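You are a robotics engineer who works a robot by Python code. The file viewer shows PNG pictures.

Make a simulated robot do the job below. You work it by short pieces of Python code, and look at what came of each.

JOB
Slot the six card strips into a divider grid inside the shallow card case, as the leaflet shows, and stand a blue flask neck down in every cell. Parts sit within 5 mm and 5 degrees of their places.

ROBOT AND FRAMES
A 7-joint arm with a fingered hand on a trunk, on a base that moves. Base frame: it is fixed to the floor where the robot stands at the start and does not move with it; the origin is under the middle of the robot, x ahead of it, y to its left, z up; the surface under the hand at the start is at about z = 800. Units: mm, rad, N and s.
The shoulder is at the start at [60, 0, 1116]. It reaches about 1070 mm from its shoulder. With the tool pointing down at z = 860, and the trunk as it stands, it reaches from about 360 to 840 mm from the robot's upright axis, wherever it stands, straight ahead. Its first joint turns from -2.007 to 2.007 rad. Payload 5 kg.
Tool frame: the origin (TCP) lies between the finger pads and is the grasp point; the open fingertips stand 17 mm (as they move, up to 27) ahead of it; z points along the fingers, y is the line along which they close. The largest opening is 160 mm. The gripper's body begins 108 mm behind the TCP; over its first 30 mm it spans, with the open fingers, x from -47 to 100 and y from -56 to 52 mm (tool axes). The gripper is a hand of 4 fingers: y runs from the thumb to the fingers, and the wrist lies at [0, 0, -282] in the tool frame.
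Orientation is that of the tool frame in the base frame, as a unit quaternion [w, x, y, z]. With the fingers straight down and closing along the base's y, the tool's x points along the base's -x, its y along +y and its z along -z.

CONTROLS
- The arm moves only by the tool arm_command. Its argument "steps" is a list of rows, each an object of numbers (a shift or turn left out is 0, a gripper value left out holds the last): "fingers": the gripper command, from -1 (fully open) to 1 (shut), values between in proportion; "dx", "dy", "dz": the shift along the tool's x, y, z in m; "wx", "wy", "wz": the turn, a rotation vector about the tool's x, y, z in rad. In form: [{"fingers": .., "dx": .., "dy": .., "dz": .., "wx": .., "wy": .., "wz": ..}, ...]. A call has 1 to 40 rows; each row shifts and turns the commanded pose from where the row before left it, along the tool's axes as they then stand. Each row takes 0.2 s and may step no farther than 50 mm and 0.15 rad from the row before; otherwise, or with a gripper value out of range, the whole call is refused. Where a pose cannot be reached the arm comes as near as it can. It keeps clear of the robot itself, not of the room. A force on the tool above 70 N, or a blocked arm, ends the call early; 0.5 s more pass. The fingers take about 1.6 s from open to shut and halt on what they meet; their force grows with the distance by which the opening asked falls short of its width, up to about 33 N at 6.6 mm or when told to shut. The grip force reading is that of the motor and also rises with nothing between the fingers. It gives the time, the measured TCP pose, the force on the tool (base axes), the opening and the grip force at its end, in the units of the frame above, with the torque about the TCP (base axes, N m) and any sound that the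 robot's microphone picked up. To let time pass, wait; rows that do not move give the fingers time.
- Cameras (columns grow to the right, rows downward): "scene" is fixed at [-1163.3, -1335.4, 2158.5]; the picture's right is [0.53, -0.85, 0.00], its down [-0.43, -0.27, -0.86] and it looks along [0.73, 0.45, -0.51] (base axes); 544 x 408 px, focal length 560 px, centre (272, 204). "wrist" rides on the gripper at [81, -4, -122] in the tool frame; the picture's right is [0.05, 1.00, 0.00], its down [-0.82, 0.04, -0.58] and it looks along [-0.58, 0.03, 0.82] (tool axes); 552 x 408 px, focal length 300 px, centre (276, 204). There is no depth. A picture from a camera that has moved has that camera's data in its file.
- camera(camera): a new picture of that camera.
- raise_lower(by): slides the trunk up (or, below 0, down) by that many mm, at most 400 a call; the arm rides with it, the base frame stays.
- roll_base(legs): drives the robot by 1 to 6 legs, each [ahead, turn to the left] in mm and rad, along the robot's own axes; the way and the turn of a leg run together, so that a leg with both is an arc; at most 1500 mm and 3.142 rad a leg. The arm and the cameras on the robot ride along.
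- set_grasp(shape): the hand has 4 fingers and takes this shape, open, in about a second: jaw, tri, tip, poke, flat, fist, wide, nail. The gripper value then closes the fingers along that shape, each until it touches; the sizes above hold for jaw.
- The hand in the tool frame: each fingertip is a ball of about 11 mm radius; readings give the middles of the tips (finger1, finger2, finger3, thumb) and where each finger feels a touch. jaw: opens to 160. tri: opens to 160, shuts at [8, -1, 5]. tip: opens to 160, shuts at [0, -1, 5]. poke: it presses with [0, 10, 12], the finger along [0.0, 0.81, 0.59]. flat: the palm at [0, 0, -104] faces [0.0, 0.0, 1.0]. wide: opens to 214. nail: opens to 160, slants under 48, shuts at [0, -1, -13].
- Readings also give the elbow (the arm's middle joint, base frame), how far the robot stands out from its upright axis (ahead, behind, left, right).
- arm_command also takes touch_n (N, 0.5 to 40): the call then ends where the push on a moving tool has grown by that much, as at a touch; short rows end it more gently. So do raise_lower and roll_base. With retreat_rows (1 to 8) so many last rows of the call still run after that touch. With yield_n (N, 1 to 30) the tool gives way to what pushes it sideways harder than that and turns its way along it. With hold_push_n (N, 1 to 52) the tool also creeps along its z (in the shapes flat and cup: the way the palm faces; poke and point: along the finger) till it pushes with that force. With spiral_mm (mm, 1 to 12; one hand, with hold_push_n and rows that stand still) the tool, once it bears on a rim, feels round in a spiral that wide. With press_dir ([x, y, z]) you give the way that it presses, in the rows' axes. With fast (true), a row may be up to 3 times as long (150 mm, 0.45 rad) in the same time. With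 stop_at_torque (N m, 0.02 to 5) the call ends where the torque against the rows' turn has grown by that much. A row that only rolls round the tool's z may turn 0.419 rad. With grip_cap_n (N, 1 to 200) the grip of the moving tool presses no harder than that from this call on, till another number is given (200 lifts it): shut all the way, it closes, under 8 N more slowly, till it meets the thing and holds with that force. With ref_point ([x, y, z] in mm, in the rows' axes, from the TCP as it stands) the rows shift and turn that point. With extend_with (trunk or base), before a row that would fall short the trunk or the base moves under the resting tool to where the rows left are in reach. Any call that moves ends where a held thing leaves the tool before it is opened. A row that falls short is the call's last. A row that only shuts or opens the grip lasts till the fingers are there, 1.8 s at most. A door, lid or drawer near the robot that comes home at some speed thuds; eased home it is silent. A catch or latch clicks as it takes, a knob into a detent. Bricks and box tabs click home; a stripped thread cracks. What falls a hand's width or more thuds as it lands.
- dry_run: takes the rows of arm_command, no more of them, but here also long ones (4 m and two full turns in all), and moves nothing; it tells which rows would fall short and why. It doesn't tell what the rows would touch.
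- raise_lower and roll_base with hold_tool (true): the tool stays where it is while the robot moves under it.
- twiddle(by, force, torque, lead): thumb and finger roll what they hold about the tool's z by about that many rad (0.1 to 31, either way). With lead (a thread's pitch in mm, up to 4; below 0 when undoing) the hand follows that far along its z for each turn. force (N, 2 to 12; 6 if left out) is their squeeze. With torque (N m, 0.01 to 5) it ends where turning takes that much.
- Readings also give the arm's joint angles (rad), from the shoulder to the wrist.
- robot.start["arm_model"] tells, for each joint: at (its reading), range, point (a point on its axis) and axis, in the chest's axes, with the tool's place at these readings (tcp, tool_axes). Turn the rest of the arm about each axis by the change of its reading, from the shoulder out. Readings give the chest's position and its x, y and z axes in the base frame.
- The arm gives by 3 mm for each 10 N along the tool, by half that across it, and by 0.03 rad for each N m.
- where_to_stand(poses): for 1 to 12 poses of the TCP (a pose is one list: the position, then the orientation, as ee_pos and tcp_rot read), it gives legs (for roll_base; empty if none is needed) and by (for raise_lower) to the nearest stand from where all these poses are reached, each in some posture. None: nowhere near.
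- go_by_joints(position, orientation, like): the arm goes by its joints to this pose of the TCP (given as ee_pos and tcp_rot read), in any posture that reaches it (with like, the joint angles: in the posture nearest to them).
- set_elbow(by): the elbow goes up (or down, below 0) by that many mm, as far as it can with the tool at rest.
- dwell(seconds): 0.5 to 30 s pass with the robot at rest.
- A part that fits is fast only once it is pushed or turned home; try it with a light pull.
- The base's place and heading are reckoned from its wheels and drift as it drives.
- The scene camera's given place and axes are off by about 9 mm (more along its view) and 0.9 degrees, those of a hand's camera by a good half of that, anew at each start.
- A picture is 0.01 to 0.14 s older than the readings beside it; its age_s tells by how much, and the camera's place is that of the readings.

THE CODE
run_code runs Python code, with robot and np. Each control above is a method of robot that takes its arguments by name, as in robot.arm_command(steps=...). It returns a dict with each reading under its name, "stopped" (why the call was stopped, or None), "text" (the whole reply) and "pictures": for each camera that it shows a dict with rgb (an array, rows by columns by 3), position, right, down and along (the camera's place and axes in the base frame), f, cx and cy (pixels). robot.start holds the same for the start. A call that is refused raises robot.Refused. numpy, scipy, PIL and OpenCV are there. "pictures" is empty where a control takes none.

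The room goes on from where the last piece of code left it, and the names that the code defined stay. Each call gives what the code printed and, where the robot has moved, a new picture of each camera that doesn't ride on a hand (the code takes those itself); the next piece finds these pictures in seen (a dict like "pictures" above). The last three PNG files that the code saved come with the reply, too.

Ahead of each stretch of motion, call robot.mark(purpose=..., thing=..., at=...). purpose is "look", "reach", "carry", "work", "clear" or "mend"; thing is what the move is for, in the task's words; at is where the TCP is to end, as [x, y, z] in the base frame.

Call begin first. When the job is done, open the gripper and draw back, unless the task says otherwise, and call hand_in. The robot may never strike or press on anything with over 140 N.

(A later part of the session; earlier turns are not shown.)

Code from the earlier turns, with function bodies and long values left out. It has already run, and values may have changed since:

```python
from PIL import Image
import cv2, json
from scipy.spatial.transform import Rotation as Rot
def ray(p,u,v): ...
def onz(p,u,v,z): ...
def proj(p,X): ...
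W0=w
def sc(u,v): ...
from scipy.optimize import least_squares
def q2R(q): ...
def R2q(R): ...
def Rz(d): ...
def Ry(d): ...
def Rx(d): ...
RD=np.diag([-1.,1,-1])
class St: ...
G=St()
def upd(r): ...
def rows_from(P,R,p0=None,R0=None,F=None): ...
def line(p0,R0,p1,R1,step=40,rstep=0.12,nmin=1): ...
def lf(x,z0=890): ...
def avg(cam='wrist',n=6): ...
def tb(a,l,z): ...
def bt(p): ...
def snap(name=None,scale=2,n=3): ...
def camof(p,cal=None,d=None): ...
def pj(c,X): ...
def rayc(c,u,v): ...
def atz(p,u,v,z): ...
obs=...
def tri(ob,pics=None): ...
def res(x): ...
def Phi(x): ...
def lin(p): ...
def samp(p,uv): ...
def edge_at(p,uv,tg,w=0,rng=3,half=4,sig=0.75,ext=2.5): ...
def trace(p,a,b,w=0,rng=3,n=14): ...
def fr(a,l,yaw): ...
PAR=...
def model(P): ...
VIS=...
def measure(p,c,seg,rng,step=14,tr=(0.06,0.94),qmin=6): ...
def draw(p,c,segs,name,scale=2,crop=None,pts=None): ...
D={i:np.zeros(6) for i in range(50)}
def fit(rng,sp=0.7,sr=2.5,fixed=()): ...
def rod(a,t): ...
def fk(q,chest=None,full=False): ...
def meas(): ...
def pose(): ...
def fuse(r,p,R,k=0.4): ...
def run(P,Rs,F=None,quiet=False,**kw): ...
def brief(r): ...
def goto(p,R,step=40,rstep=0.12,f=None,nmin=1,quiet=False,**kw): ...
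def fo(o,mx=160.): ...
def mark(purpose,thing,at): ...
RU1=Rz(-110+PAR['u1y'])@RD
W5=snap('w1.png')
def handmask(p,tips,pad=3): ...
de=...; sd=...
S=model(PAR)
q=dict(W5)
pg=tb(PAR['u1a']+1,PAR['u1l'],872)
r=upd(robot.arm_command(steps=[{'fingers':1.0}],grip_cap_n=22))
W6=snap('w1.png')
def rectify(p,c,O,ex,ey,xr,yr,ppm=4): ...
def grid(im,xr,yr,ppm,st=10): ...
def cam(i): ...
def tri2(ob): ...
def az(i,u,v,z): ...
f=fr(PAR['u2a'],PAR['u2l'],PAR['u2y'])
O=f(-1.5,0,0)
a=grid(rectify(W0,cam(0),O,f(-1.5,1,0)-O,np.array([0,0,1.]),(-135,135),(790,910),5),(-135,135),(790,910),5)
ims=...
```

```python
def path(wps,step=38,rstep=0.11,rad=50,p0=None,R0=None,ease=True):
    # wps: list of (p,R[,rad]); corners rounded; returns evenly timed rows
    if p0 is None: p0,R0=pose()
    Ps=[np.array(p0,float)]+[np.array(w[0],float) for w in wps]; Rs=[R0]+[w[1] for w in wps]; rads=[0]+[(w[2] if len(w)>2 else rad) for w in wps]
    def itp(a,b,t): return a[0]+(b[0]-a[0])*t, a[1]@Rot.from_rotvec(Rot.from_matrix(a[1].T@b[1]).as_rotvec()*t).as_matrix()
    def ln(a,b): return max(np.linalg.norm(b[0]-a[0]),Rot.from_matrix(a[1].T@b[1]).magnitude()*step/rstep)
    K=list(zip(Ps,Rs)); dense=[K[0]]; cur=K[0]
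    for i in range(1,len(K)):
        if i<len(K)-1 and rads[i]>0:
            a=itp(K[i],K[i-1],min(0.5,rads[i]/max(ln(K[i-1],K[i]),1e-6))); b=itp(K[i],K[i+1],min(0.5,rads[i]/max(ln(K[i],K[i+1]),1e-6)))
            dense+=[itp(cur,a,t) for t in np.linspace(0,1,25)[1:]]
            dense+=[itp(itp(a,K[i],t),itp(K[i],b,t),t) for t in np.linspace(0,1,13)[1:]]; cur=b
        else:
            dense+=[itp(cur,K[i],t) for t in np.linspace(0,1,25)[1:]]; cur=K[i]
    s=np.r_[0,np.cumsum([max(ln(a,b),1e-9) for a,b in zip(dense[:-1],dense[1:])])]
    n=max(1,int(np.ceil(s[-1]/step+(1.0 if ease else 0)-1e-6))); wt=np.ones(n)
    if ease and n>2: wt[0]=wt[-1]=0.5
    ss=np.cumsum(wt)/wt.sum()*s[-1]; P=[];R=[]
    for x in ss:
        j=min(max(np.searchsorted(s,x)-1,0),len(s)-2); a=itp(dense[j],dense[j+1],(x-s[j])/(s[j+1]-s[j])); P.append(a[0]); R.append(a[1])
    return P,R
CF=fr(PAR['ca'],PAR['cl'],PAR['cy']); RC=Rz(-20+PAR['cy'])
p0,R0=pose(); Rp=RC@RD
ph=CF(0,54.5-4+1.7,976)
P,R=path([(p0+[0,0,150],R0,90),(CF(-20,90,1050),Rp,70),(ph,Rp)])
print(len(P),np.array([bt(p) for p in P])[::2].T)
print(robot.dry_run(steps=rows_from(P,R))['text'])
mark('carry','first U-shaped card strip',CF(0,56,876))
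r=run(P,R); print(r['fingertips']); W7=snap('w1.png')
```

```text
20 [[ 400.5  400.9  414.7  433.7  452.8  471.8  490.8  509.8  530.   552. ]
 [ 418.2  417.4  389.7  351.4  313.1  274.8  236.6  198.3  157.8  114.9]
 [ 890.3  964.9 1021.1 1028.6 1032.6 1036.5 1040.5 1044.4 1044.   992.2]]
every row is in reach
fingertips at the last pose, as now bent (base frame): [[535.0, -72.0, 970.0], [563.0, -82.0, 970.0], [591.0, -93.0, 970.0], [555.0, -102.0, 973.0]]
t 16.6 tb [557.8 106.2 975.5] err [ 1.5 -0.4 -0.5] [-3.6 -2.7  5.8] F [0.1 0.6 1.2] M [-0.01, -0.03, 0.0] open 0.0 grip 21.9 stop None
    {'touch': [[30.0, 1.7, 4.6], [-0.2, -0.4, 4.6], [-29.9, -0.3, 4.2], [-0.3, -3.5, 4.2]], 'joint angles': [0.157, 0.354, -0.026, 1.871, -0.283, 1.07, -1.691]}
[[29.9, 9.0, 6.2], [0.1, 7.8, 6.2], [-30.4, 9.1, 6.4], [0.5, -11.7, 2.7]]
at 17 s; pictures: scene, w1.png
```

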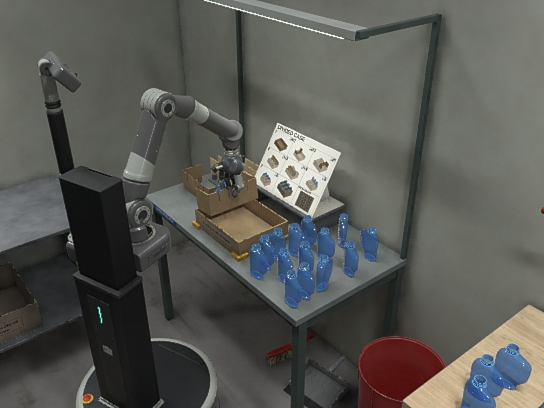

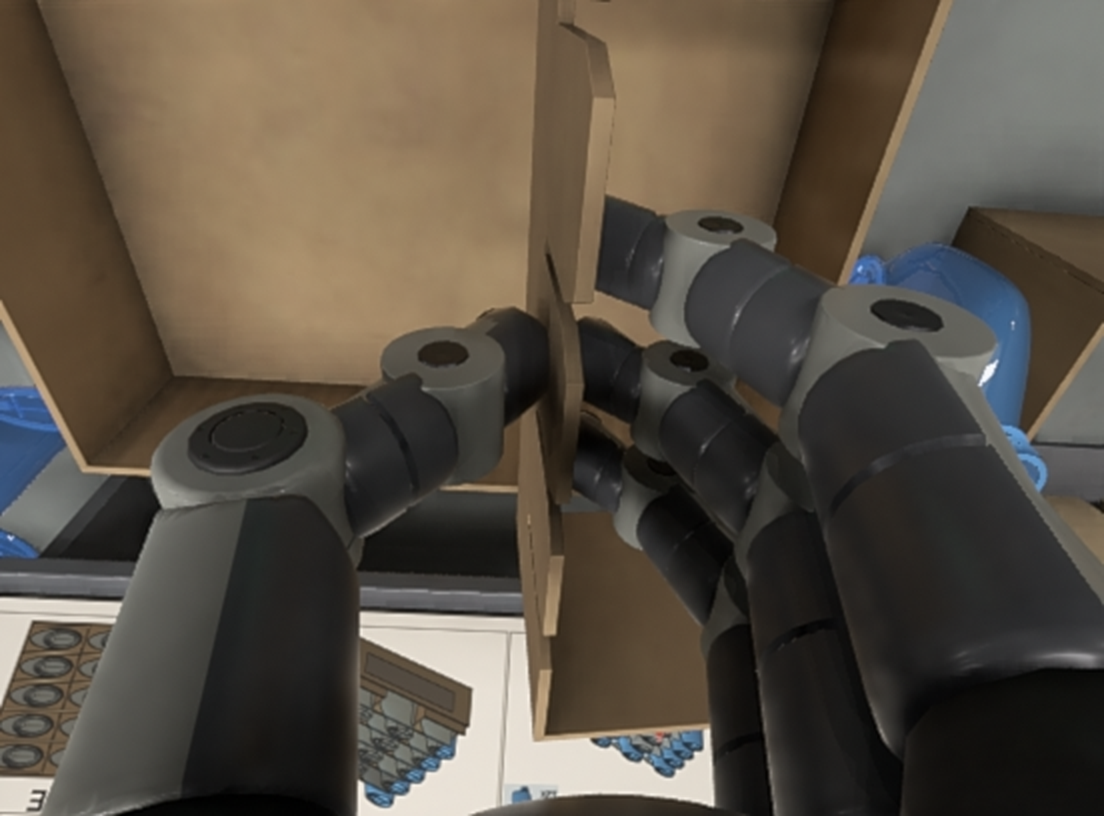

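```python
def measure2(p,c,seg,rng,step=10,tr=(0.08,0.92),qmin=4,sd=None):
    A,B,w=seg[:3]; out=[]; o,R=c[0],c[1]
    ts=np.linspace(tr[0],tr[1],200); X=A+ts[:,None]*(B-A); ok=((X-o)@R[:,2])>30; uv=pj(c,X); last=None
    d=(B-A)/np.linalg.norm(B-A)
    for t,Xi,q,k in zip(ts,X,uv,ok):
        if not k or not(6<q[0]<546 and 6<q[1]<402) or p['mask'][int(q[1]),int(q[0])]: continue
        if last is not None and np.linalg.norm(q-last)<step: continue
        last=q; tg=pj(c,Xi+d)-q; tg/=np.linalg.norm(tg); wp=0
        if w>0:
            sd=seg[3] if len(seg)>3 else np.cross(d,[0,0,1.]); sd=sd/np.linalg.norm(sd); wp=abs((pj(c,Xi+sd*w/2)-pj(c,Xi-sd*w/2))@[-tg[1],tg[0]])
        m,nr,s_,cc=edge_at(p,q,tg,wp,rng,half=3,sig=0.6)
        if s_>qmin and abs(cc)<rng-0.05: out.append((t,m,nr,w>0))
    return out
def rob(e): return np.sign(e)*np.sqrt(2*np.log1p(e*e/2))
def fitcam(i,segs,rngs=(4,2),sp=0.7,sr=1.5):
    p=G.pics[i]; d=D.get(i,np.zeros(6)).copy()
    for rng in rngs:
        c=camof(p,None,d); M={n:measure2(p,c,s,rng,step=14) for n,s in segs.items()}; M={n:(np.array([x[0] for x in m]),np.array([x[1] for x in m]),np.array([x[2] for x in m]),0.2 if m[0][3] else 0.4) for n,m in M.items() if m}
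        def rs(x,det=False):
            c=camof(p,None,x); de={n:((pj(c,segs[n][0]+t[:,None]*(segs[n][1]-segs[n][0]))-m)*nr).sum(1) for n,(t,m,nr,sg) in M.items()}
            if det: return {n:(len(e),round(float(np.median(e)),1)) for n,e in de.items()}
            return np.r_[np.concatenate([rob(de[n]/M[n][3]) for n in M]),x[:3]/sp,x[3:]/sr]
        d=least_squares(rs,d).x
    D[i]=d; print('cam',i,d,rs(d,True)); return camof(p,None,d)
def fitobj(p,c,lsegs,o0,R0,pts=None,rngs=(4,2),sp=(3,3,3),sr=(100,100,100),pivot=np.zeros(3),quiet=False,mask=None):
    # lsegs in object frame; returns origin, R
    x=np.zeros(6); pivot=np.array(pivot,float); pm=dict(p); pm['mask']=p['mask'] if mask is None else mask
    def T(x):
        R=R0@Rot.from_rotvec(x[3:]/1000).as_matrix(); return o0+R0@(pivot+x[:3])-R@pivot,R
    def W(x):
        o,R=T(x); return {n:(o+R@np.array(s[0],float),o+R@np.array(s[1],float),s[2],R@np.cross(np.array(s[1],float)-s[0],[0,0,1.])) for n,s in lsegs.items()}
    def pr(x,sg):
        o,R=T(x); return np.concatenate([(pj(c,o+R@np.array(X,float))-np.array(uv)/2)/sg for X,uv in pts]) if pts else np.zeros(0)
    if pts: x=least_squares(lambda x:np.r_[pr(x,1),x[:3]/sp,x[3:]/sr],x).x
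    for rng in rngs:
        S=W(x); M={n:measure2(pm,c,s,rng) for n,s in S.items()}; M={n:(np.array([y[0] for y in m]),np.array([y[1] for y in m]),np.array([y[2] for y in m]),0.25 if m[0][3] else 0.4) for n,m in M.items() if m}
        def rs(x,det=False):
            S=W(x); de={n:((pj(c,S[n][0]+t[:,None]*(S[n][1]-S[n][0]))-m)*nr).sum(1) for n,(t,m,nr,sg) in M.items()}
            if det: return {n:(len(e),round(float(np.median(e)),1)) for n,e in de.items()}
            return np.r_[np.concatenate([rob(de[n]/M[n][3]) for n in M]),pr(x,1.0),x[:3]/sp,x[3:]/sr]
        o=least_squares(rs,x); x=o.x
    if not quiet: print('obj',x,'sd',np.sqrt(np.diag(np.linalg.inv(o.jac.T@o.jac))),rs(x,True),pr(x,1))
    return T(x)+(list(W(x).values()),)
UH=99.3; UY=122.9
def Usegs(side=-1):
    s={}
    for k,(a,b) in enumerate([(-UY,-82),(-65,-33),(-16,16),(33,65),(82,UY)]): s[f't{k}']=((0,a,UH),(0,b,UH),3)
    s['bF']=((-1.5,-UY,0),(-1.5,UY,0),0); s['wt']=((0,side*UY,UH),(106,side*UY,UH),3); s['wb']=((0,side*(UY-1.5),0),(106,side*(UY-1.5),0),0)
    s['v']=((-1.5,side*(UY+1.5),0),(-1.5,side*(UY+1.5),UH),0)
    return s
def polymask(polys,dil=5):
    m=np.zeros((408,552),np.uint8)
    for poly in polys: cv2.fillPoly(m,[(np.array(poly)/2).astype(np.int32)],1)
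    return cv2.dilate(m,np.ones((dil,dil),np.uint8))
MSHUT=polymask([[(545,320),(500,303),(380,335),(330,395),(200,395),(145,460),(30,816),(365,816),(365,540),(505,475),(545,390)],[(610,190),(780,215),(1000,310),(1104,580),(1104,816),(710,816),(700,620),(610,520),(580,490),(590,320)]],7)
W7['mask']=MSHUT; W6['mask']=MSHUT
S=model(PAR); c7=fitcam(7,{n:S[n] for n in ('cB','cL','cR','fB','fR','fL','vBR')})
RsT=np.array([[0,1,0],[1,0,0],[0,0,-1.]]).T
e,Re=pose()
upts=[((-1.5,-124.4,UH),(535,740)),((-1.5,32.5,UH),(573,303)),((1.5,32.5,UH),(593,303)),((-1.5,65.5,UH),(594,97)),((1.5,65.5,UH),(614,99)),((1.5,-16.5,UH),(570,503))]
oU,RU,sg=fitobj(W7,c7,Usegs(),e+Re@[0,-1.7,70],Re@RsT@Ry(7),pts=upts,pivot=(0,0,67),sp=(10,3,3))
draw(W7,c7,sg+[S[n] for n in ('cB','cL','cR','fB','fR','fL','vBR')],'d0.png')
def cs(X): return RC.T@(np.asarray(X)-CF(0,0,0))
def ucorn(o,R): return np.array([cs(o+R@np.array(v)) for v in [(-1.5,-124.4,0),(106,-124.4,0),(-1.5,124.4,0),(106,124.4,0),(0,0,UH)]])
print(ucorn(oU,RU)); print('rot vs target',RC.T@Rot.from_matrix(RU@(RC@Rz(90)).T).as_rotvec(degrees=True)); print('in tool',Re.T@(oU+RU@[0,0,67]-e))
```

```text
cam 7 [ 0.7  0.2  0.1 -0.4  1.7  3. ] {'cB': (1, -0.1), 'cL': (9, 0.0), 'cR': (5, -0.1), 'fB': (4, 0.0), 'fR': (13, 0.2), 'fL': (7, -0.2), 'vBR': (2, -0.4)}
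obj [ -5.4  -2.6  -3.  -12.7 -14.5  -5.4] sd [0.1 0.4 0.6 4.1 1.  0.8] {'t0': (2, -0.1), 't1': (4, -0.3), 't2': (3, 0.6), 't3': (9, 0.1), 'bF': (14, -0.1), 'wt': (5, -0.0), 'wb': (1, 1.2), 'v': (10, -0.3)} [-0.3  0.8  0.7  0.1 -1.   0.2 -0.4  0.  -0.4 -0.4 -0.3 -0.3]
[[ 128.5   43.8  905.3]
 [ 128.9  150.7  893.6]
 [-120.2   44.2  901.7]
 [-119.9  151.   890. ]
 [   2.8   56.3 1002.1]]
rot vs target [-6.2 -0.8 -0.1]
in tool [-2.6  0.7  5.9]
at 17 s; pictures: d0.png
```

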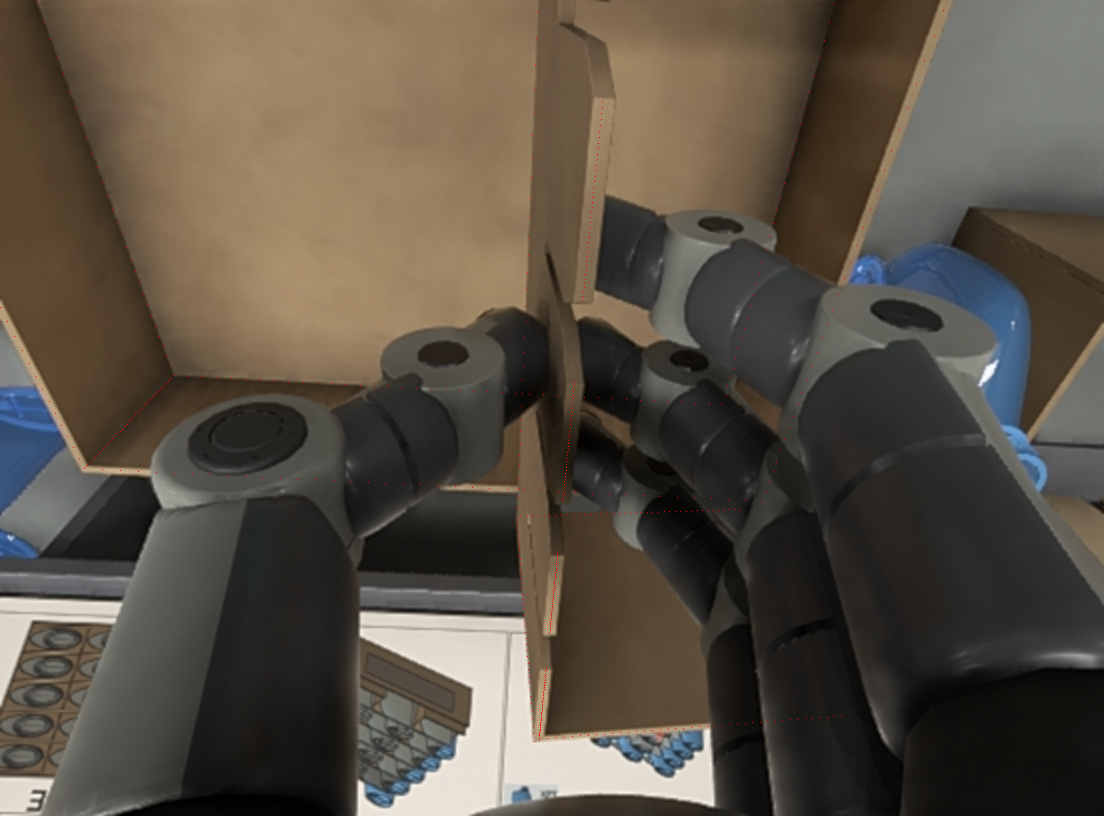

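```python
def zoom(p,box,s,name=None,gain=1.0):
    im=Image.fromarray(np.clip(p['rgb']*gain,0,255).astype(np.uint8)).crop(box).resize(((box[2]-box[0])*s,(box[3]-box[1])*s),Image.BICUBIC); a=np.array(im)
    for x in range((box[0]//10+1)*10,box[2],10): cv2.line(a,((x-box[0])*s,0),((x-box[0])*s,8),(255,255,0),1); cv2.putText(a,str(x),((x-box[0])*s-12,20),0,0.35,(255,255,0),1) if x%20==0 else None
    for y in range((box[1]//10+1)*10,box[3],10): cv2.line(a,(0,(y-box[1])*s),(8,(y-box[1])*s),(255,255,0),1); cv2.putText(a,str(y),(10,(y-box[1])*s+4),0,0.35,(255,255,0),1) if y%20==0 else None
    if name: Image.fromarray(a).save(name)
    return a
S=model(PAR); c6=fitcam(6,{n:S[n] for n in ('tF','u2bF')})
f=fr(PAR['u1a'],PAR['u1l'],PAR['u1y']); o1=f(0,0,PAR['z0']); R1=Rz(-20+PAR['u1y'])
def Uout():
    L=[]; sl=[-73.5,-24.5,24.5,73.5]
    for x in (-1.5,1.5):
        pts=[(-124.4,0),(-124.4,UH)]
        for s in sl: pts+=[(s-8,UH),(s-2.75,UH-9),(s-2.75,50),(s+2.75,50),(s+2.75,UH-9),(s+8,UH)]
        pts+=[(124.4,UH),(124.4,0),(-124.4,0)]
        L+=[((x,*a),(x,*b)) for a,b in zip(pts[:-1],pts[1:])]
    for s in sl:
        for d in (-8,8): L.append(((-1.5,s+d,UH),(1.5,s+d,UH)))
    for sd in (-1,1):
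        L+=[((0,sd*124.4,UH),(106,sd*124.4,UH)),((0,sd*121.4,UH),(106,sd*121.4,UH)),((0,sd*121.4,0),(106,sd*121.4,0))]
    return L
def overlay(p,c,L,o,R,box,s,gain=1.3):
    a=zoom(p,box,s,gain=gain)
    for A,B in L:
        X=o+(np.array(A)+np.linspace(0,1,max(2,int(np.linalg.norm(np.subtract(A,B))/2.5)))[:,None]*(np.array(B,float)-A))@R.T; X=X[((X-c[0])@c[1][:,2])>20]
        for q in (pj(c,X)-box[:2])*s:
            if abs(q).max()<5000: cv2.circle(a,(int(q[0]),int(q[1])),1,(255,0,0),-1)
    return a
Image.fromarray(np.hstack([overlay(W6,c6,Uout(),o1,R1,(250,0,330,200),6),overlay(W6,c6,Uout(),o1,R1,(250,200,370,400),6)])).save('a.png')
Image.fromarray(np.hstack([overlay(W7,c7,Uout(),oU,RU,(250,0,330,200),6),overlay(W7,c7,Uout(),oU,RU,(250,200,370,400),6)])).save('b.png')
```

```text
cam 6 [ 0.2 -0.1  1.2 -0.6 -0.8  0.6] {'tF': (19, 0.0), 'u2bF': (6, 0.1)}
at 17 s; pictures: a.png, b.png
```

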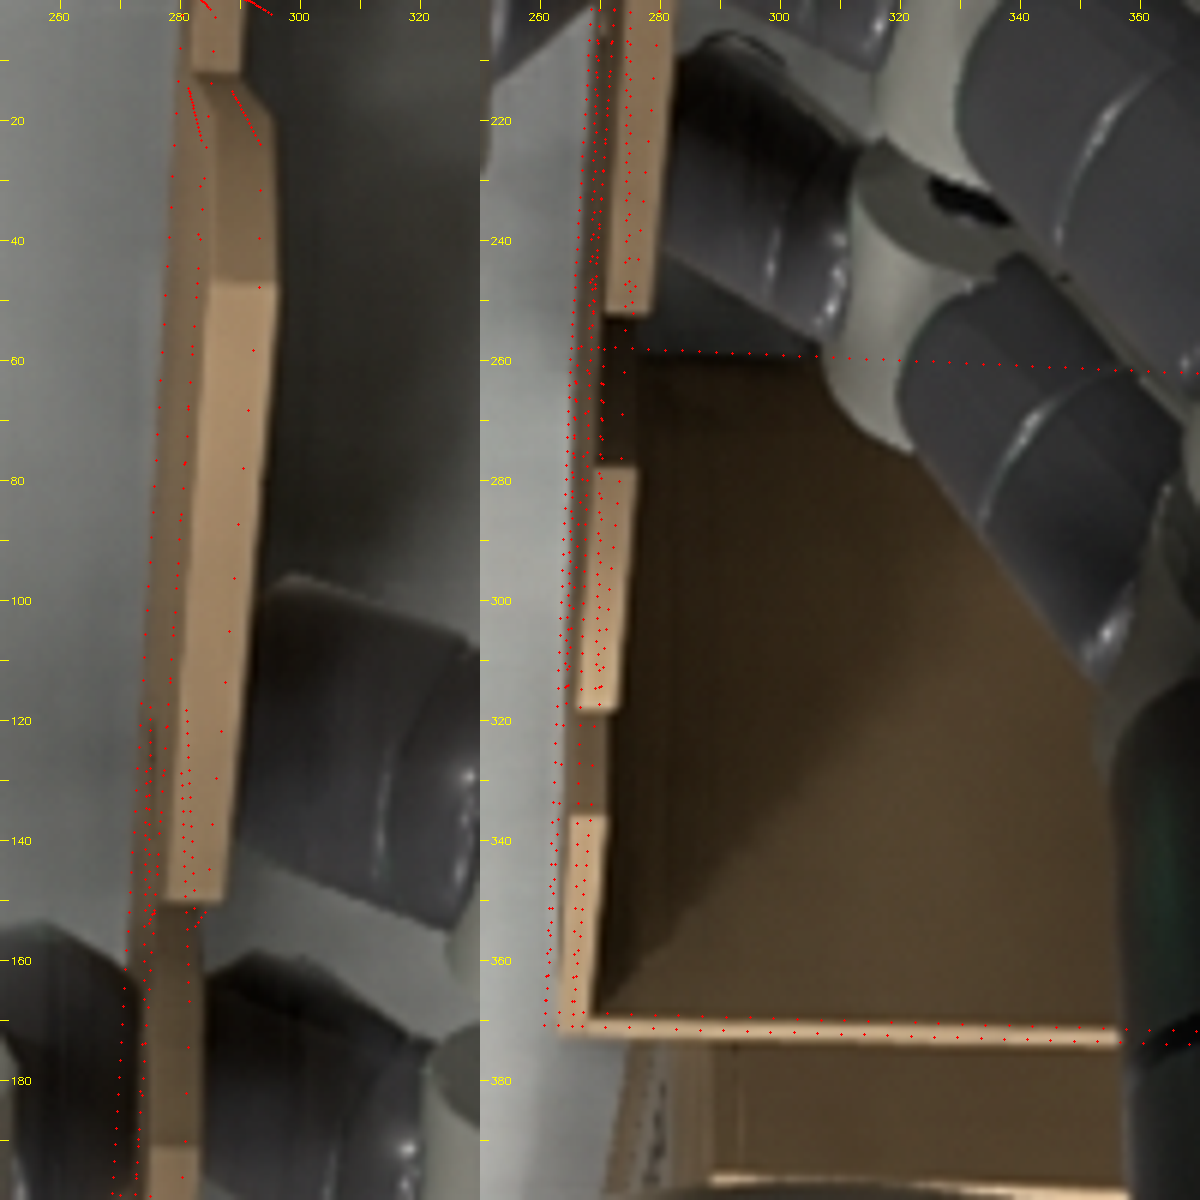

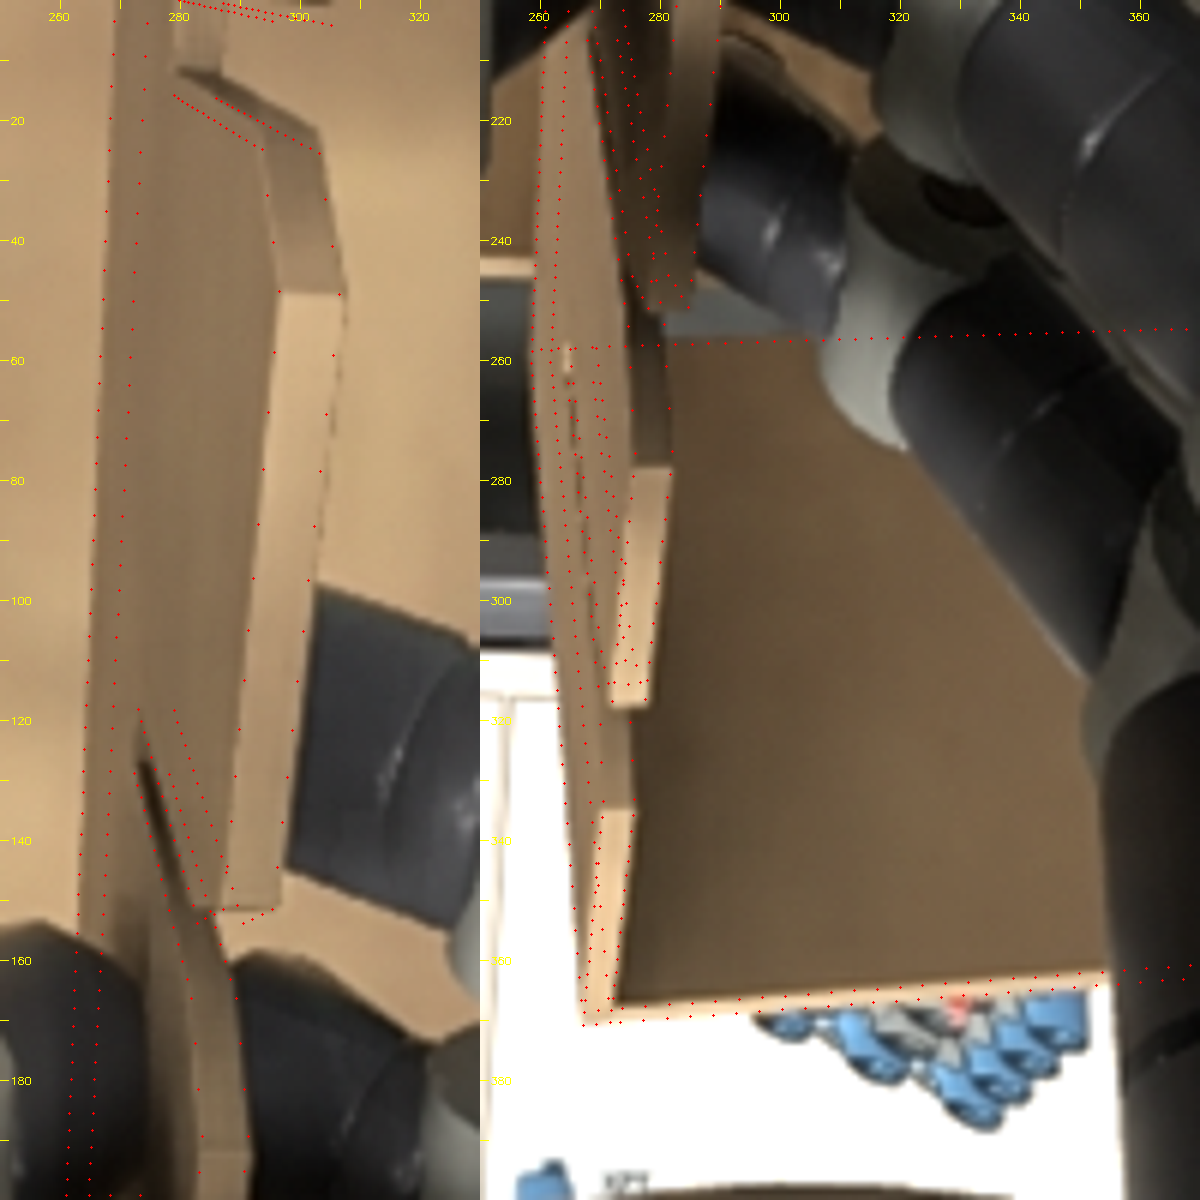

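```python
def Ulm(d,pt=49.0,w=2.6,sl=50):
    ys=[1.5*pt-d,0.5*pt+d,0.5*pt-d,-0.5*pt+d,-0.5*pt-d,-1.5*pt+d,-1.5*pt-d]
    return np.array([(x,y,UH) for y in ys for x in (-1.5,1.5)]+[(-1.5,-124.4,UH),(-1.5,1.5*pt-w,sl),(1.5,1.5*pt-w,sl)])
m6=np.array([(285,47.2),(296.3,47.2),(277.6,150),(287,150.3),(275,191.2),(283.2,191.4),(271,252.3),(278.6,252.5),(269.2,277.6),(276.3,277.8),(266.3,318.4),(272.8,318.6),(265.2,335.7),(271.2,335.9),(262.9,372.5),(282,12),(290,12)])
m7=np.array([(296.7,48.6),(307.8,48.8),(287,151.3),(296.6,151),(283.4,191.6),(292,191.4),(278.3,251.8),(285.2,251.5),(275.3,277.9),(282.2,277.7),(271.8,317.9),(278.2,317.6),(269.7,334.8),(275.7,334.6),(267.2,370.8),(279,11),(287,11.5)])
def dline(c,A,B,uv):
    a,b=pj(c,A),pj(c,B); t=(b-a)/np.linalg.norm(b-a); return (np.array(uv)-a)@[-t[1],t[0]]
def mv(o,R,x): return o+R@x[:3],R@Rot.from_rotvec(x[3:6]/1000).as_matrix()
def rs(x):
    L=Ulm(*x[12:16]); r=[]
    for c,(o,R),m,wb,wt,bf in ((c6,mv(o1,R1,x[:6]),m6,(290,259),(350,372.6),[(278.5,20),(272.3,140)]),(c7,mv(oU,RU,x[6:12]),m7,(295,256.3),(350,363.6),[(268.6,20),(263.3,140),(258.6,250)])):
        r+=list(((pj(c,o+L@R.T)-m)/[0.6,0.3]).ravel()); T=lambda v:o+R@np.array(v,float)
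        r+=[dline(c,T((0,-121.4,0)),T((100,-121.4,0)),wb)/0.3,dline(c,T((0,-UY,UH)),T((100,-UY,UH)),wt)/0.2]+[dline(c,T((-1.5,-100,0)),T((-1.5,50,0)),q)/0.3 for q in bf]
    return np.r_[r,x[:3]/[1,0.7,0.7],x[3:6]/[2,20,10],(x[13]-49)/0.3,(x[14]-2.6)/0.3,(x[15]-50)/1]
o=least_squares(rs,np.r_[np.zeros(12),8,49,2.6,50]); print(o.x.round(2).tolist(),np.sqrt(np.diag(np.linalg.inv(o.jac.T@o.jac)))); print(o.fun)
USH=o.x[12:16]; oU2,RU2=mv(oU,RU,o.x[6:12]); print(ucorn(oU2,RU2)); print(RC.T@Rot.from_matrix(RU2@(RC@Rz(90)).T).as_rotvec(degrees=True))
for c,(oo,RR) in ((c6,mv(o1,R1,o.x[:6])),(c7,(oU2,RU2))): print(c[1].T@(oo+RR@[0,0,67]-c[0]))
print('cam est vs',cs(c7[0]),cs(W7['position']),cs(meas()[0]),cs(pose()[0]))
```

```text
[-0.1, 0.37, 0.9, -1.37, 10.59, 4.42, -0.22, 1.69, 1.73, 10.67, -0.17, -0.15, 8.48, 49.15, 2.31, 49.94] [0.1 0.2 0.2 1.  1.4 1.1 0.1 0.2 0.2 1.1 1.2 1.  0.  0.1 0.1 0.8]
[ 0.5 -1.1 -1.   1.1  1.1  0.4 -0.3  0.8  0.7 -0.6  0.2 -0.2  0.5 -0.7 -0.9 -0.6  0.5  0.9 -0.8  0.8  0.8 -0.7 -0.8 -0.9  0.6  0.7 -0.6  0.4  0.3 -0.7 -0.
 -1.  -1.2  0.7 -0.2 -0.1 -0.7  0.4  1.  -0.9 -0.4  0.3  1.  -0.9 -0.8  0.4  0.7  0.  -0.7  0.6 -0.3  1.1 -0.7  1.5  0.7 -0.8 -0.4 -0.9  0.2 -1.2 -1.2 -1.2
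  1.   0.9 -0.3  0.5 -0.5  0.7  0.7  0.3 -0.5  0.3  0.5  0.1  0.6 -0.3 -0.7 -0.1  0.5  1.3 -0.7  0.5  0.4  0.5 -1.  -0.1]
[[ 126.8   43.6  905.7]
 [ 127.2  150.5  894. ]
 [-122.    44.3  904.8]
 [-121.6  151.2  893.1]
 [   2.1   56.2 1003.8]]
[-6.2 -0.2 -0.2]
[ -0.  -10.4 150. ]
[  0.1 -10.6 150.1]
cam est vs [ -77.    48.5 1099.6] [ -80.1   48.7 1098. ] [  1.5  51.8 975.5] [  0.6  52.  975.8]
at 17 s; pictures: none, as the robot has not moved
```

```python
def toolfor(oc,Rc,od,Rd):
    e,Re=pose(); dR=Rd@Rc.T; return od+dR@(e-oc),dR@Re
RIM=PAR['z0']+PAR['cH']; FLO=PAR['z0']+PAR['cF']
Rd=RC@Ry(2)@Rz(90)
pa,Ra=toolfor(oU2,RU2,CF(-2,51,RIM+12),Rd); pb,Rb=toolfor(oU2,RU2,CF(-2,51,RIM-0.3),Rd)
P,R=line(*pose(),pa,Ra,10,0.05); P2,R2=line(pa,Ra,pb,Rb,4)
r=run(P+P2,R+R2,touch_n=4); W8=snap('w1.png'); W8['mask']=MSHUT
```

```text
t 18.4 tb [556.1 104.3 955. ] err [ 0.9 -0.  -1. ] [ 1.2  2.6 -0.2] F [-0.   0.4  0.3] M [-0.05, -0.01, 0.0] open 0.0 grip 22.3 stop None
    {'touch': [[29.7, 1.2, 3.9], [0.2, -0.1, 4.4], [-29.7, 0.0, 5.2], [0.3, -3.5, 3.7]], 'joint angles': [0.251, 0.394, 0.009, 1.873, -0.148, 1.058, -1.833]}
at 18 s; pictures: scene, w1.png
```

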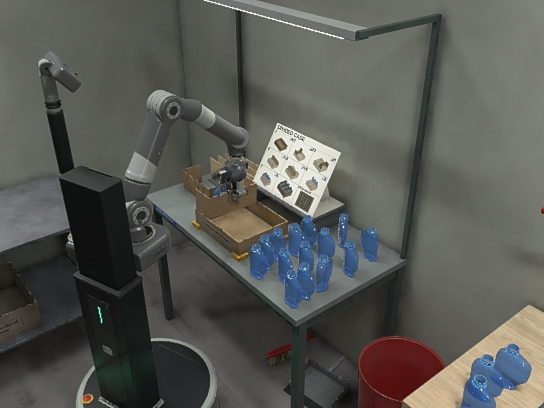

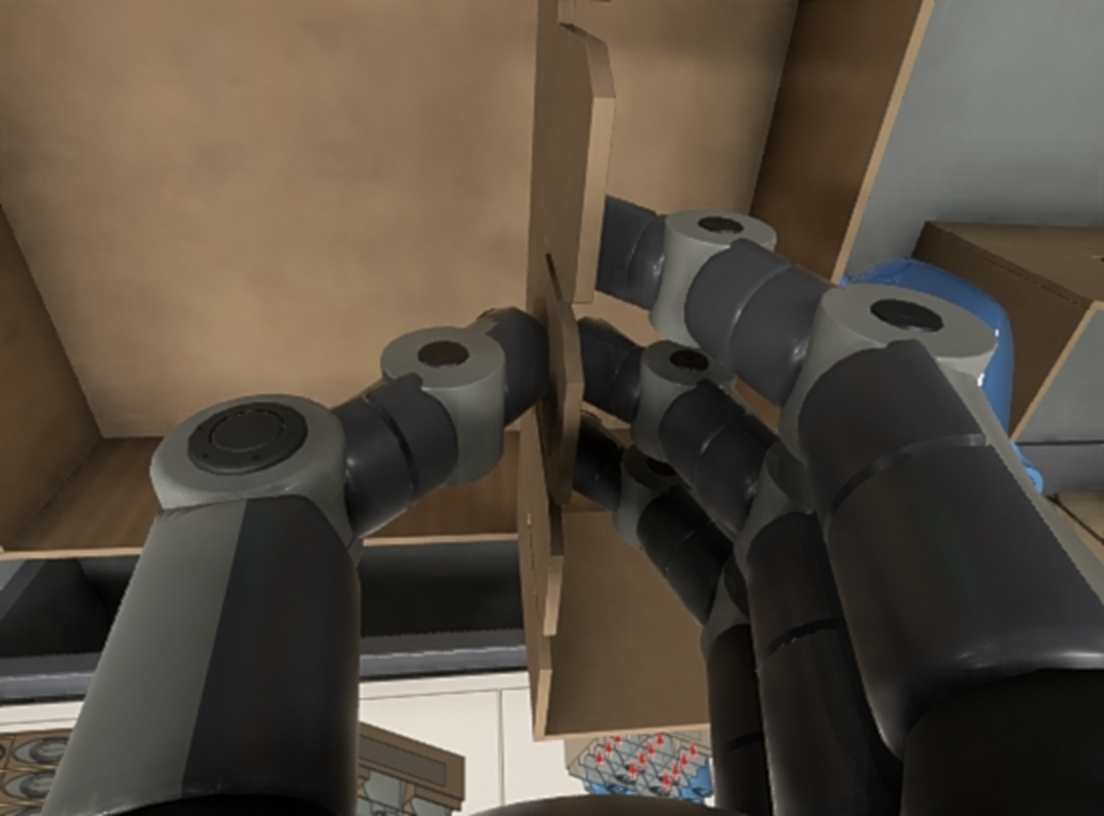

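```python
def tocam(c,o,R): return c[1].T@(o-c[0]),c[1].T@R
def fromcam(c,h): return c[0]+c[1]@h[0],c[1]@h[1]
HU=tocam(c7,oU2,RU2)
CASE=('cB','cL','cR','cF','fB','fR','fL','fF','vBR','vBL')
def casecam(p,extra=None,names=('cB','cL','cR','fB','fR','fL','vBR')):
    i=[k for k,q in enumerate(G.pics) if q is p][0]
    if extra is not None: m0=p['mask']; p['mask']=m0|polymask(extra)
    S=model(PAR); c=fitcam(i,{n:S[n] for n in names})
    if extra is not None: p['mask']=m0
    return c
UP=[[(530,0),(625,0),(625,500),(715,500),(715,745),(530,745),(512,500)]]
c8=casecam(W8,UP); oc,Rc=fromcam(c8,HU); print(ucorn(oc,Rc),RIM); print(RC.T@Rot.from_matrix(Rc@(RC@Rz(90)).T).as_rotvec(degrees=True))
print(np.abs(W8['rgb'][330:375,262:350].astype(int)-W7['rgb'][330:375,262:350]).mean())
Image.fromarray(overlay(W8,c8,Uout(),oc,Rc,(180,200,370,400),5)).save('a.png')
```

```text
cam 8 [ 0.3 -1.5  1.3 -2.3 -0.9 -0.4] {'cB': (7, 0.0), 'cL': (8, -0.0), 'fR': (7, 0.1), 'fL': (7, -0.2), 'vBR': (2, -1.0)}
[[ 121.4   50.1  880.6]
 [ 121.7  157.6  880.8]
 [-127.2   50.8  889.5]
 [-126.9  158.3  889.7]
 [   0.6   51.8  984.3]] 885.2473199600767
[ 0.1  2.  -0.2]
11.727525252525252
at 18 s; pictures: a.png
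```

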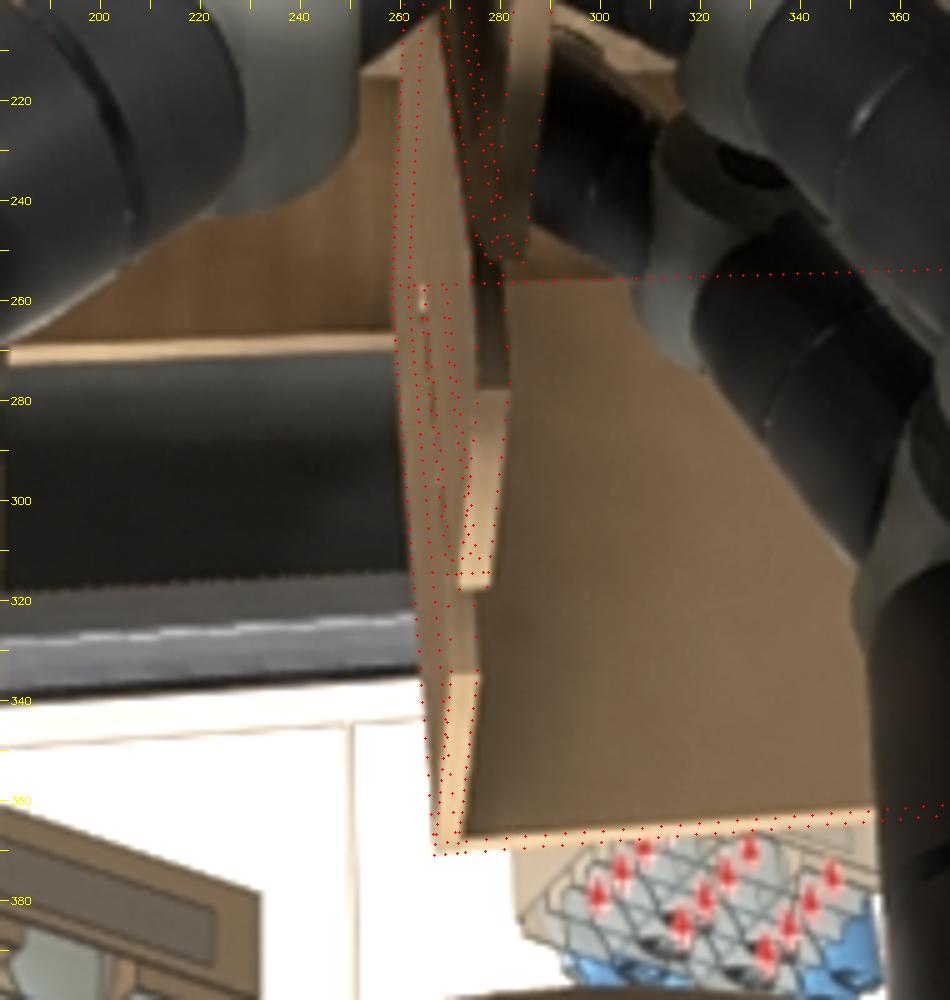

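```python
def objpath(oc,Rc,targets,step=5,rstep=0.02):
    P=[];R=[]; cur=pose()
    for od,Rd,*st in targets:
        nx=toolfor(oc,Rc,od,Rd); a,b=line(*cur,*nx,st[0] if st else step,rstep); P+=a;R+=b;cur=nx
    return P,R
R0d=RC@Rz(90)
P,R=objpath(oc,Rc,[(CF(0.3,51.7,RIM-0.3),RC@Ry(2)@Rz(90),2),(CF(0.3,52,RIM-6),R0d,3),(CF(0,53,RIM-30),R0d,8),(CF(0,54.3,FLO+5),R0d,8),(CF(0,54.3,FLO-3),R0d,2)])
mark('work','first U-shaped card strip',P[-1])
r=run(P,R,touch_n=4); W9=snap('w1.png'); W9['mask']=MSHUT
```

```text
t 23.8 tb [555.5 106.7 874.4] err [-0.5 -0.   1.1] [ 1.8 -1.6 -3.1] F [-1.4  0.3  0.1] M [0.0, 0.09, 0.05] open 0.0 grip 22.0 stop stopped in row 19: the force on the tool changed by as much as was asked; the commanded pose now lies on the row's line, as far along as the tool got
    {'touch': [[29.7, 1.0, 5.2], [0.1, 0.2, 5.4], [-29.4, 0.1, 4.4], [-0.2, -3.4, 3.6]], 'joint angles': [0.26, 0.51, 0.026, 1.946, -0.058, 0.792, -1.778], 'stopped in row 19': "the force on the tool changed by as much as was asked; the commanded pose now lies on the row's line, as far along as the tool got"}
at 24 s; pictures: scene, w1.png
```

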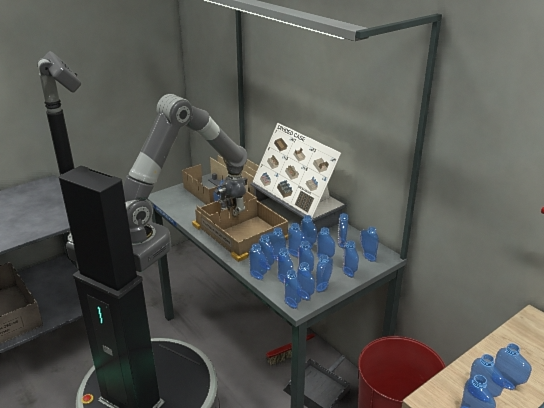

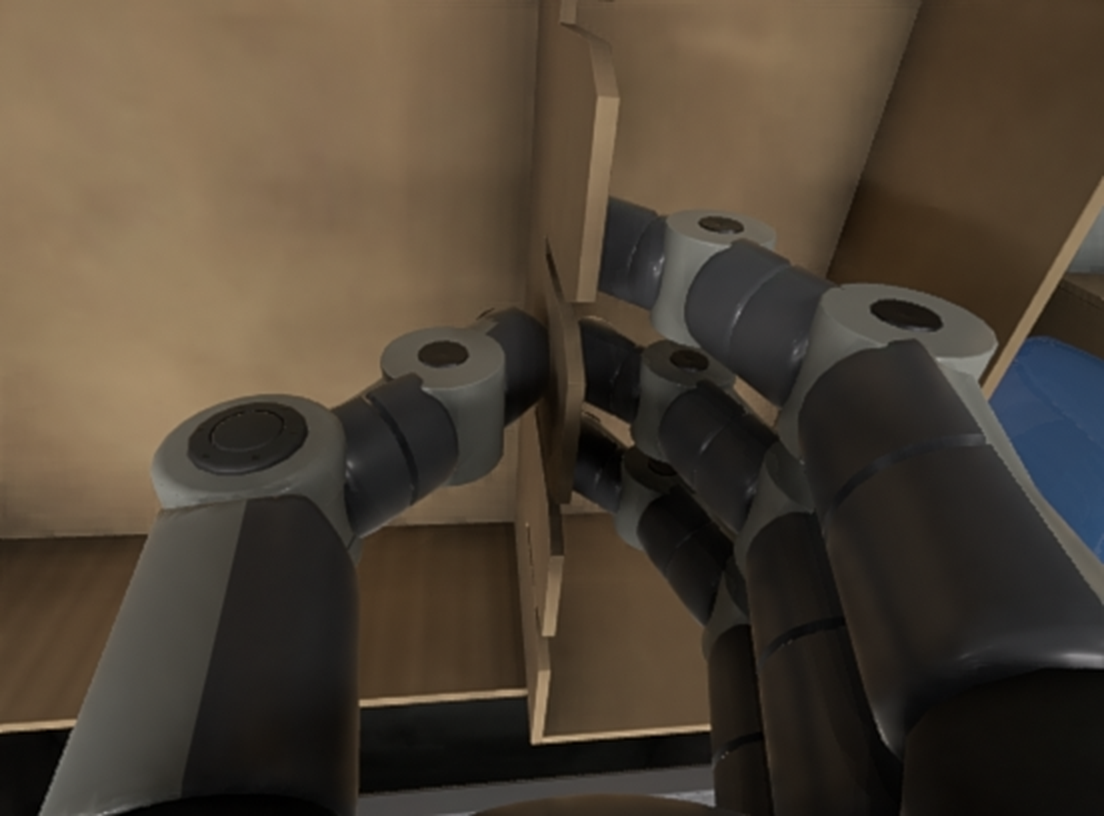

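```python
def Usegs(side=-1):
    s={}; d,pt=8.5,49.15
    T=[(-UY,-1.5*pt-d),(-1.5*pt+d,-.5*pt-d),(-.5*pt+d,.5*pt-d),(.5*pt+d,1.5*pt-d),(1.5*pt+d,UY)]
    for k,(a,b) in enumerate(T):
        s[f't{k}']=((0,a,UH),(0,b,UH),3.15)
        if k>0: s[f'e{k}a']=((-0.3,a,UH),(0.3,a,UH),0)
        if k<4: s[f'e{k}b']=((-0.3,b,UH),(0.3,b,UH),0)
    s['bF']=((-1.5,-UY,0),(-1.5,UY,0),0); s['wt']=((0,side*UY,UH),(106,side*UY,UH),3); s['wb']=((6,side*(UY-1.5),0),(106,side*(UY-1.5),0),0)
    s['v']=((-1.5,side*(UY+1.5),0),(-1.5,side*(UY+1.5),UH),0)
    return s
c9=casecam(W9,UP); oc,Rc=fromcam(c9,HU)
oc,Rc,sg=fitobj(W9,c9,Usegs(),oc,Rc,pivot=(0,0,67),sp=(1,1,1),sr=(10,30,10),rngs=(3,1.5))
print(ucorn(oc,Rc),FLO); print(RC.T@Rot.from_matrix(Rc@(RC@Rz(90)).T).as_rotvec(degrees=True))
```

```text
cam 9 [ 1.3  0.3 -1.4  0.5 -1.   0.2] {'cB': (7, 0.0), 'cL': (5, -0.0), 'fB': (5, 0.3), 'fL': (8, -0.1)}
obj [-0.  -0.   0.2 -3.   5.  -6.6] sd [0.  0.2 0.2 1.6 0.9 0.5] {'t0': (3, -0.1), 'e0b': (1, 0.3), 't1': (4, -0.1), 'e1a': (1, -0.1), 'e1b': (1, 0.2), 't2': (3, -0.2), 'e2a': (1, 0.3), 't3': (9, 0.0), 'e3a': (1, -0.2), 'e3b': (1, -0.1), 'bF': (9, 0.0), 'wt': (7, -0.0), 'wb': (2, 0.3), 'v': (10, -0.0)} []
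[[ 125.4   52.1  805. ]
 [ 126.3  159.6  804.7]
 [-123.4   54.2  804. ]
 [-122.5  161.7  803.6]
 [   0.5   55.   903.8]] 805.687200033768
[-0.2 -0.2 -0.5]
at 24 s; pictures: none, as the robot has not moved
```

```python
def grip(f,**kw):
    r=upd(robot.arm_command(steps=[{'fingers':float(f)}],**kw)); G.f=f; return r
p0,R0=pose(); mark('clear','first U-shaped card strip',p0+[0,0,70])
r=grip(fo(34)); brief(r)
RU2g=Rz(-110+PAR['u2y'])@RD
ph=tb(PAR['u2a']+1,PAR['u2l'],965)
P,R=path([(p0+[0,0,125],R0,70),(tb(555,330,1010),Rz(-85)@RD,60),(ph,RU2g)])
print(np.array([bt(p) for p in P]).T)
F=[None]*3+list(np.linspace(G.f,fo(80),len(P)-3))
r=run(P[:3],R[:3],quiet=True) if False else None
mark('reach','second U-shaped card strip',tb(PAR['u2a']+1,PAR['u2l'],872))
r=run(P,R,F); W10=snap('w1.png'); W10['mask']=handmask(W10,G.last['fingertips'],6)
```

```text
t 25.2 tb [555.6 106.8 874.2] err [-0.5 -0.   1.1] [ 1.8 -1.6 -3.1] F [ 0.2  0.2 -0.7] M [-0.02, 0.02, -0.01] open 34.7 grip 0.0 stop None
    {'mean force': [-0.1, 0.17, 0.67], 'joint angles': [0.26, 0.508, 0.028, 1.948, -0.056, 0.789, -1.777]}
[[ 555.5  555.5  555.5  555.4  555.4  555.4  555.3  555.3  555.2  555.2  555.1  555.1  555.6  556.9  559.1  561.6  564.   565.3]
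 [ 106.7  106.7  110.3  128.6  150.1  171.6  193.1  214.6  236.1  257.6  279.   300.6  323.   346.8  371.9  397.6  423.2  436.1]
 [ 893.3  931.2  968.7  996.2 1001.5 1002.5 1003.5 1004.5 1005.5 1006.6 1007.6 1008.5 1006.8 1001.4  992.2  981.3  970.4  965. ]]
t 29.4 tb [563.4 435.2 965.2] err [-1.9 -0.8  0.2] [ 0.7  4.4 -0.1] F [-0.9 -0.3  0.2] M [0.01, -0.02, -0.05] open 78.9 grip 0.0 stop None
    {'joint angles': [-0.445, 0.728, -0.18, 1.292, -0.243, 1.339, 0.241]}
at 29 s; pictures: scene, w1.png
```

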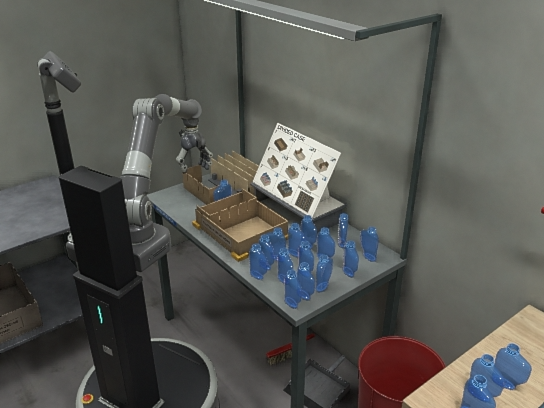

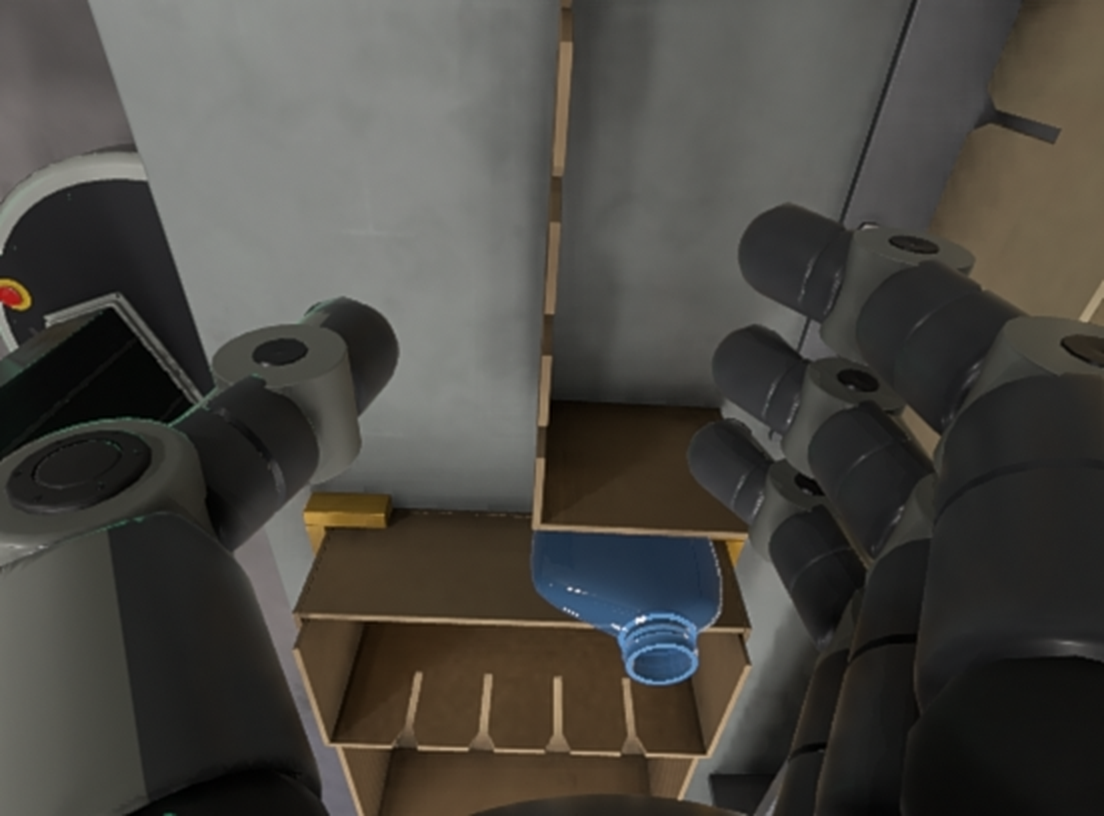

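```python
S=model(PAR); c10=fitcam(10,{n:S[n] for n in ('u2t','u2R','u2bRi','u2bB','tF','cL')})
e=bt(pose()[0]); print(e, bt(D[10][:3]))
pg=tb(PAR['u2a']+1.2,PAR['u2l'],872)
r=goto(pg,RU2g,f=fo(30),step=25)
r=grip(1.0,grip_cap_n=22); brief(r); W11=snap('w1.png'); W11['mask']=MSHUT
```

```text
cam 10 [-0.8  0.6 -0.2  0.8  1.2  0.7] {'u2t': (12, -0.0), 'u2R': (6, -0.1), 'u2bRi': (5, 0.2), 'u2bB': (3, 1.8), 'tF': (8, -0.0), 'cL': (13, -0.0)}
[564.5 435.7 965.1] [-1.   0.2 -0.2]
t 30.6 tb [565.6 437.1 871. ] err [ 0.1  1.  -1. ] [-0.5  2.8  1.1] F [ 0.3 -0.5  1.2] M [0.03, -0.01, -0.01] open 37.1 grip 8.3 stop None
    {'joint angles': [-0.435, 0.84, -0.157, 1.347, -0.162, 1.133, 0.3]}
t 32.7 tb [566.  437.3 871.1] err [ 0.1  1.  -1. ] [-0.5  2.8  1.1] F [ 0.9  0.2 -0.4] M [-0.05, -0.04, -0.01] open 0.7 grip 21.9 stop None
    {'mean force': [0.2, -0.03, -0.02], 'touch': [[30.6, 1.3, 5.8], [0.1, 0.8, 6.4], [-30.4, 1.2, 5.9], [0.2, -3.5, 3.0]], 'joint angles': [-0.435, 0.838, -0.157, 1.349, -0.162, 1.131, 0.302]}
at 33 s; pictures: scene, w1.png
```

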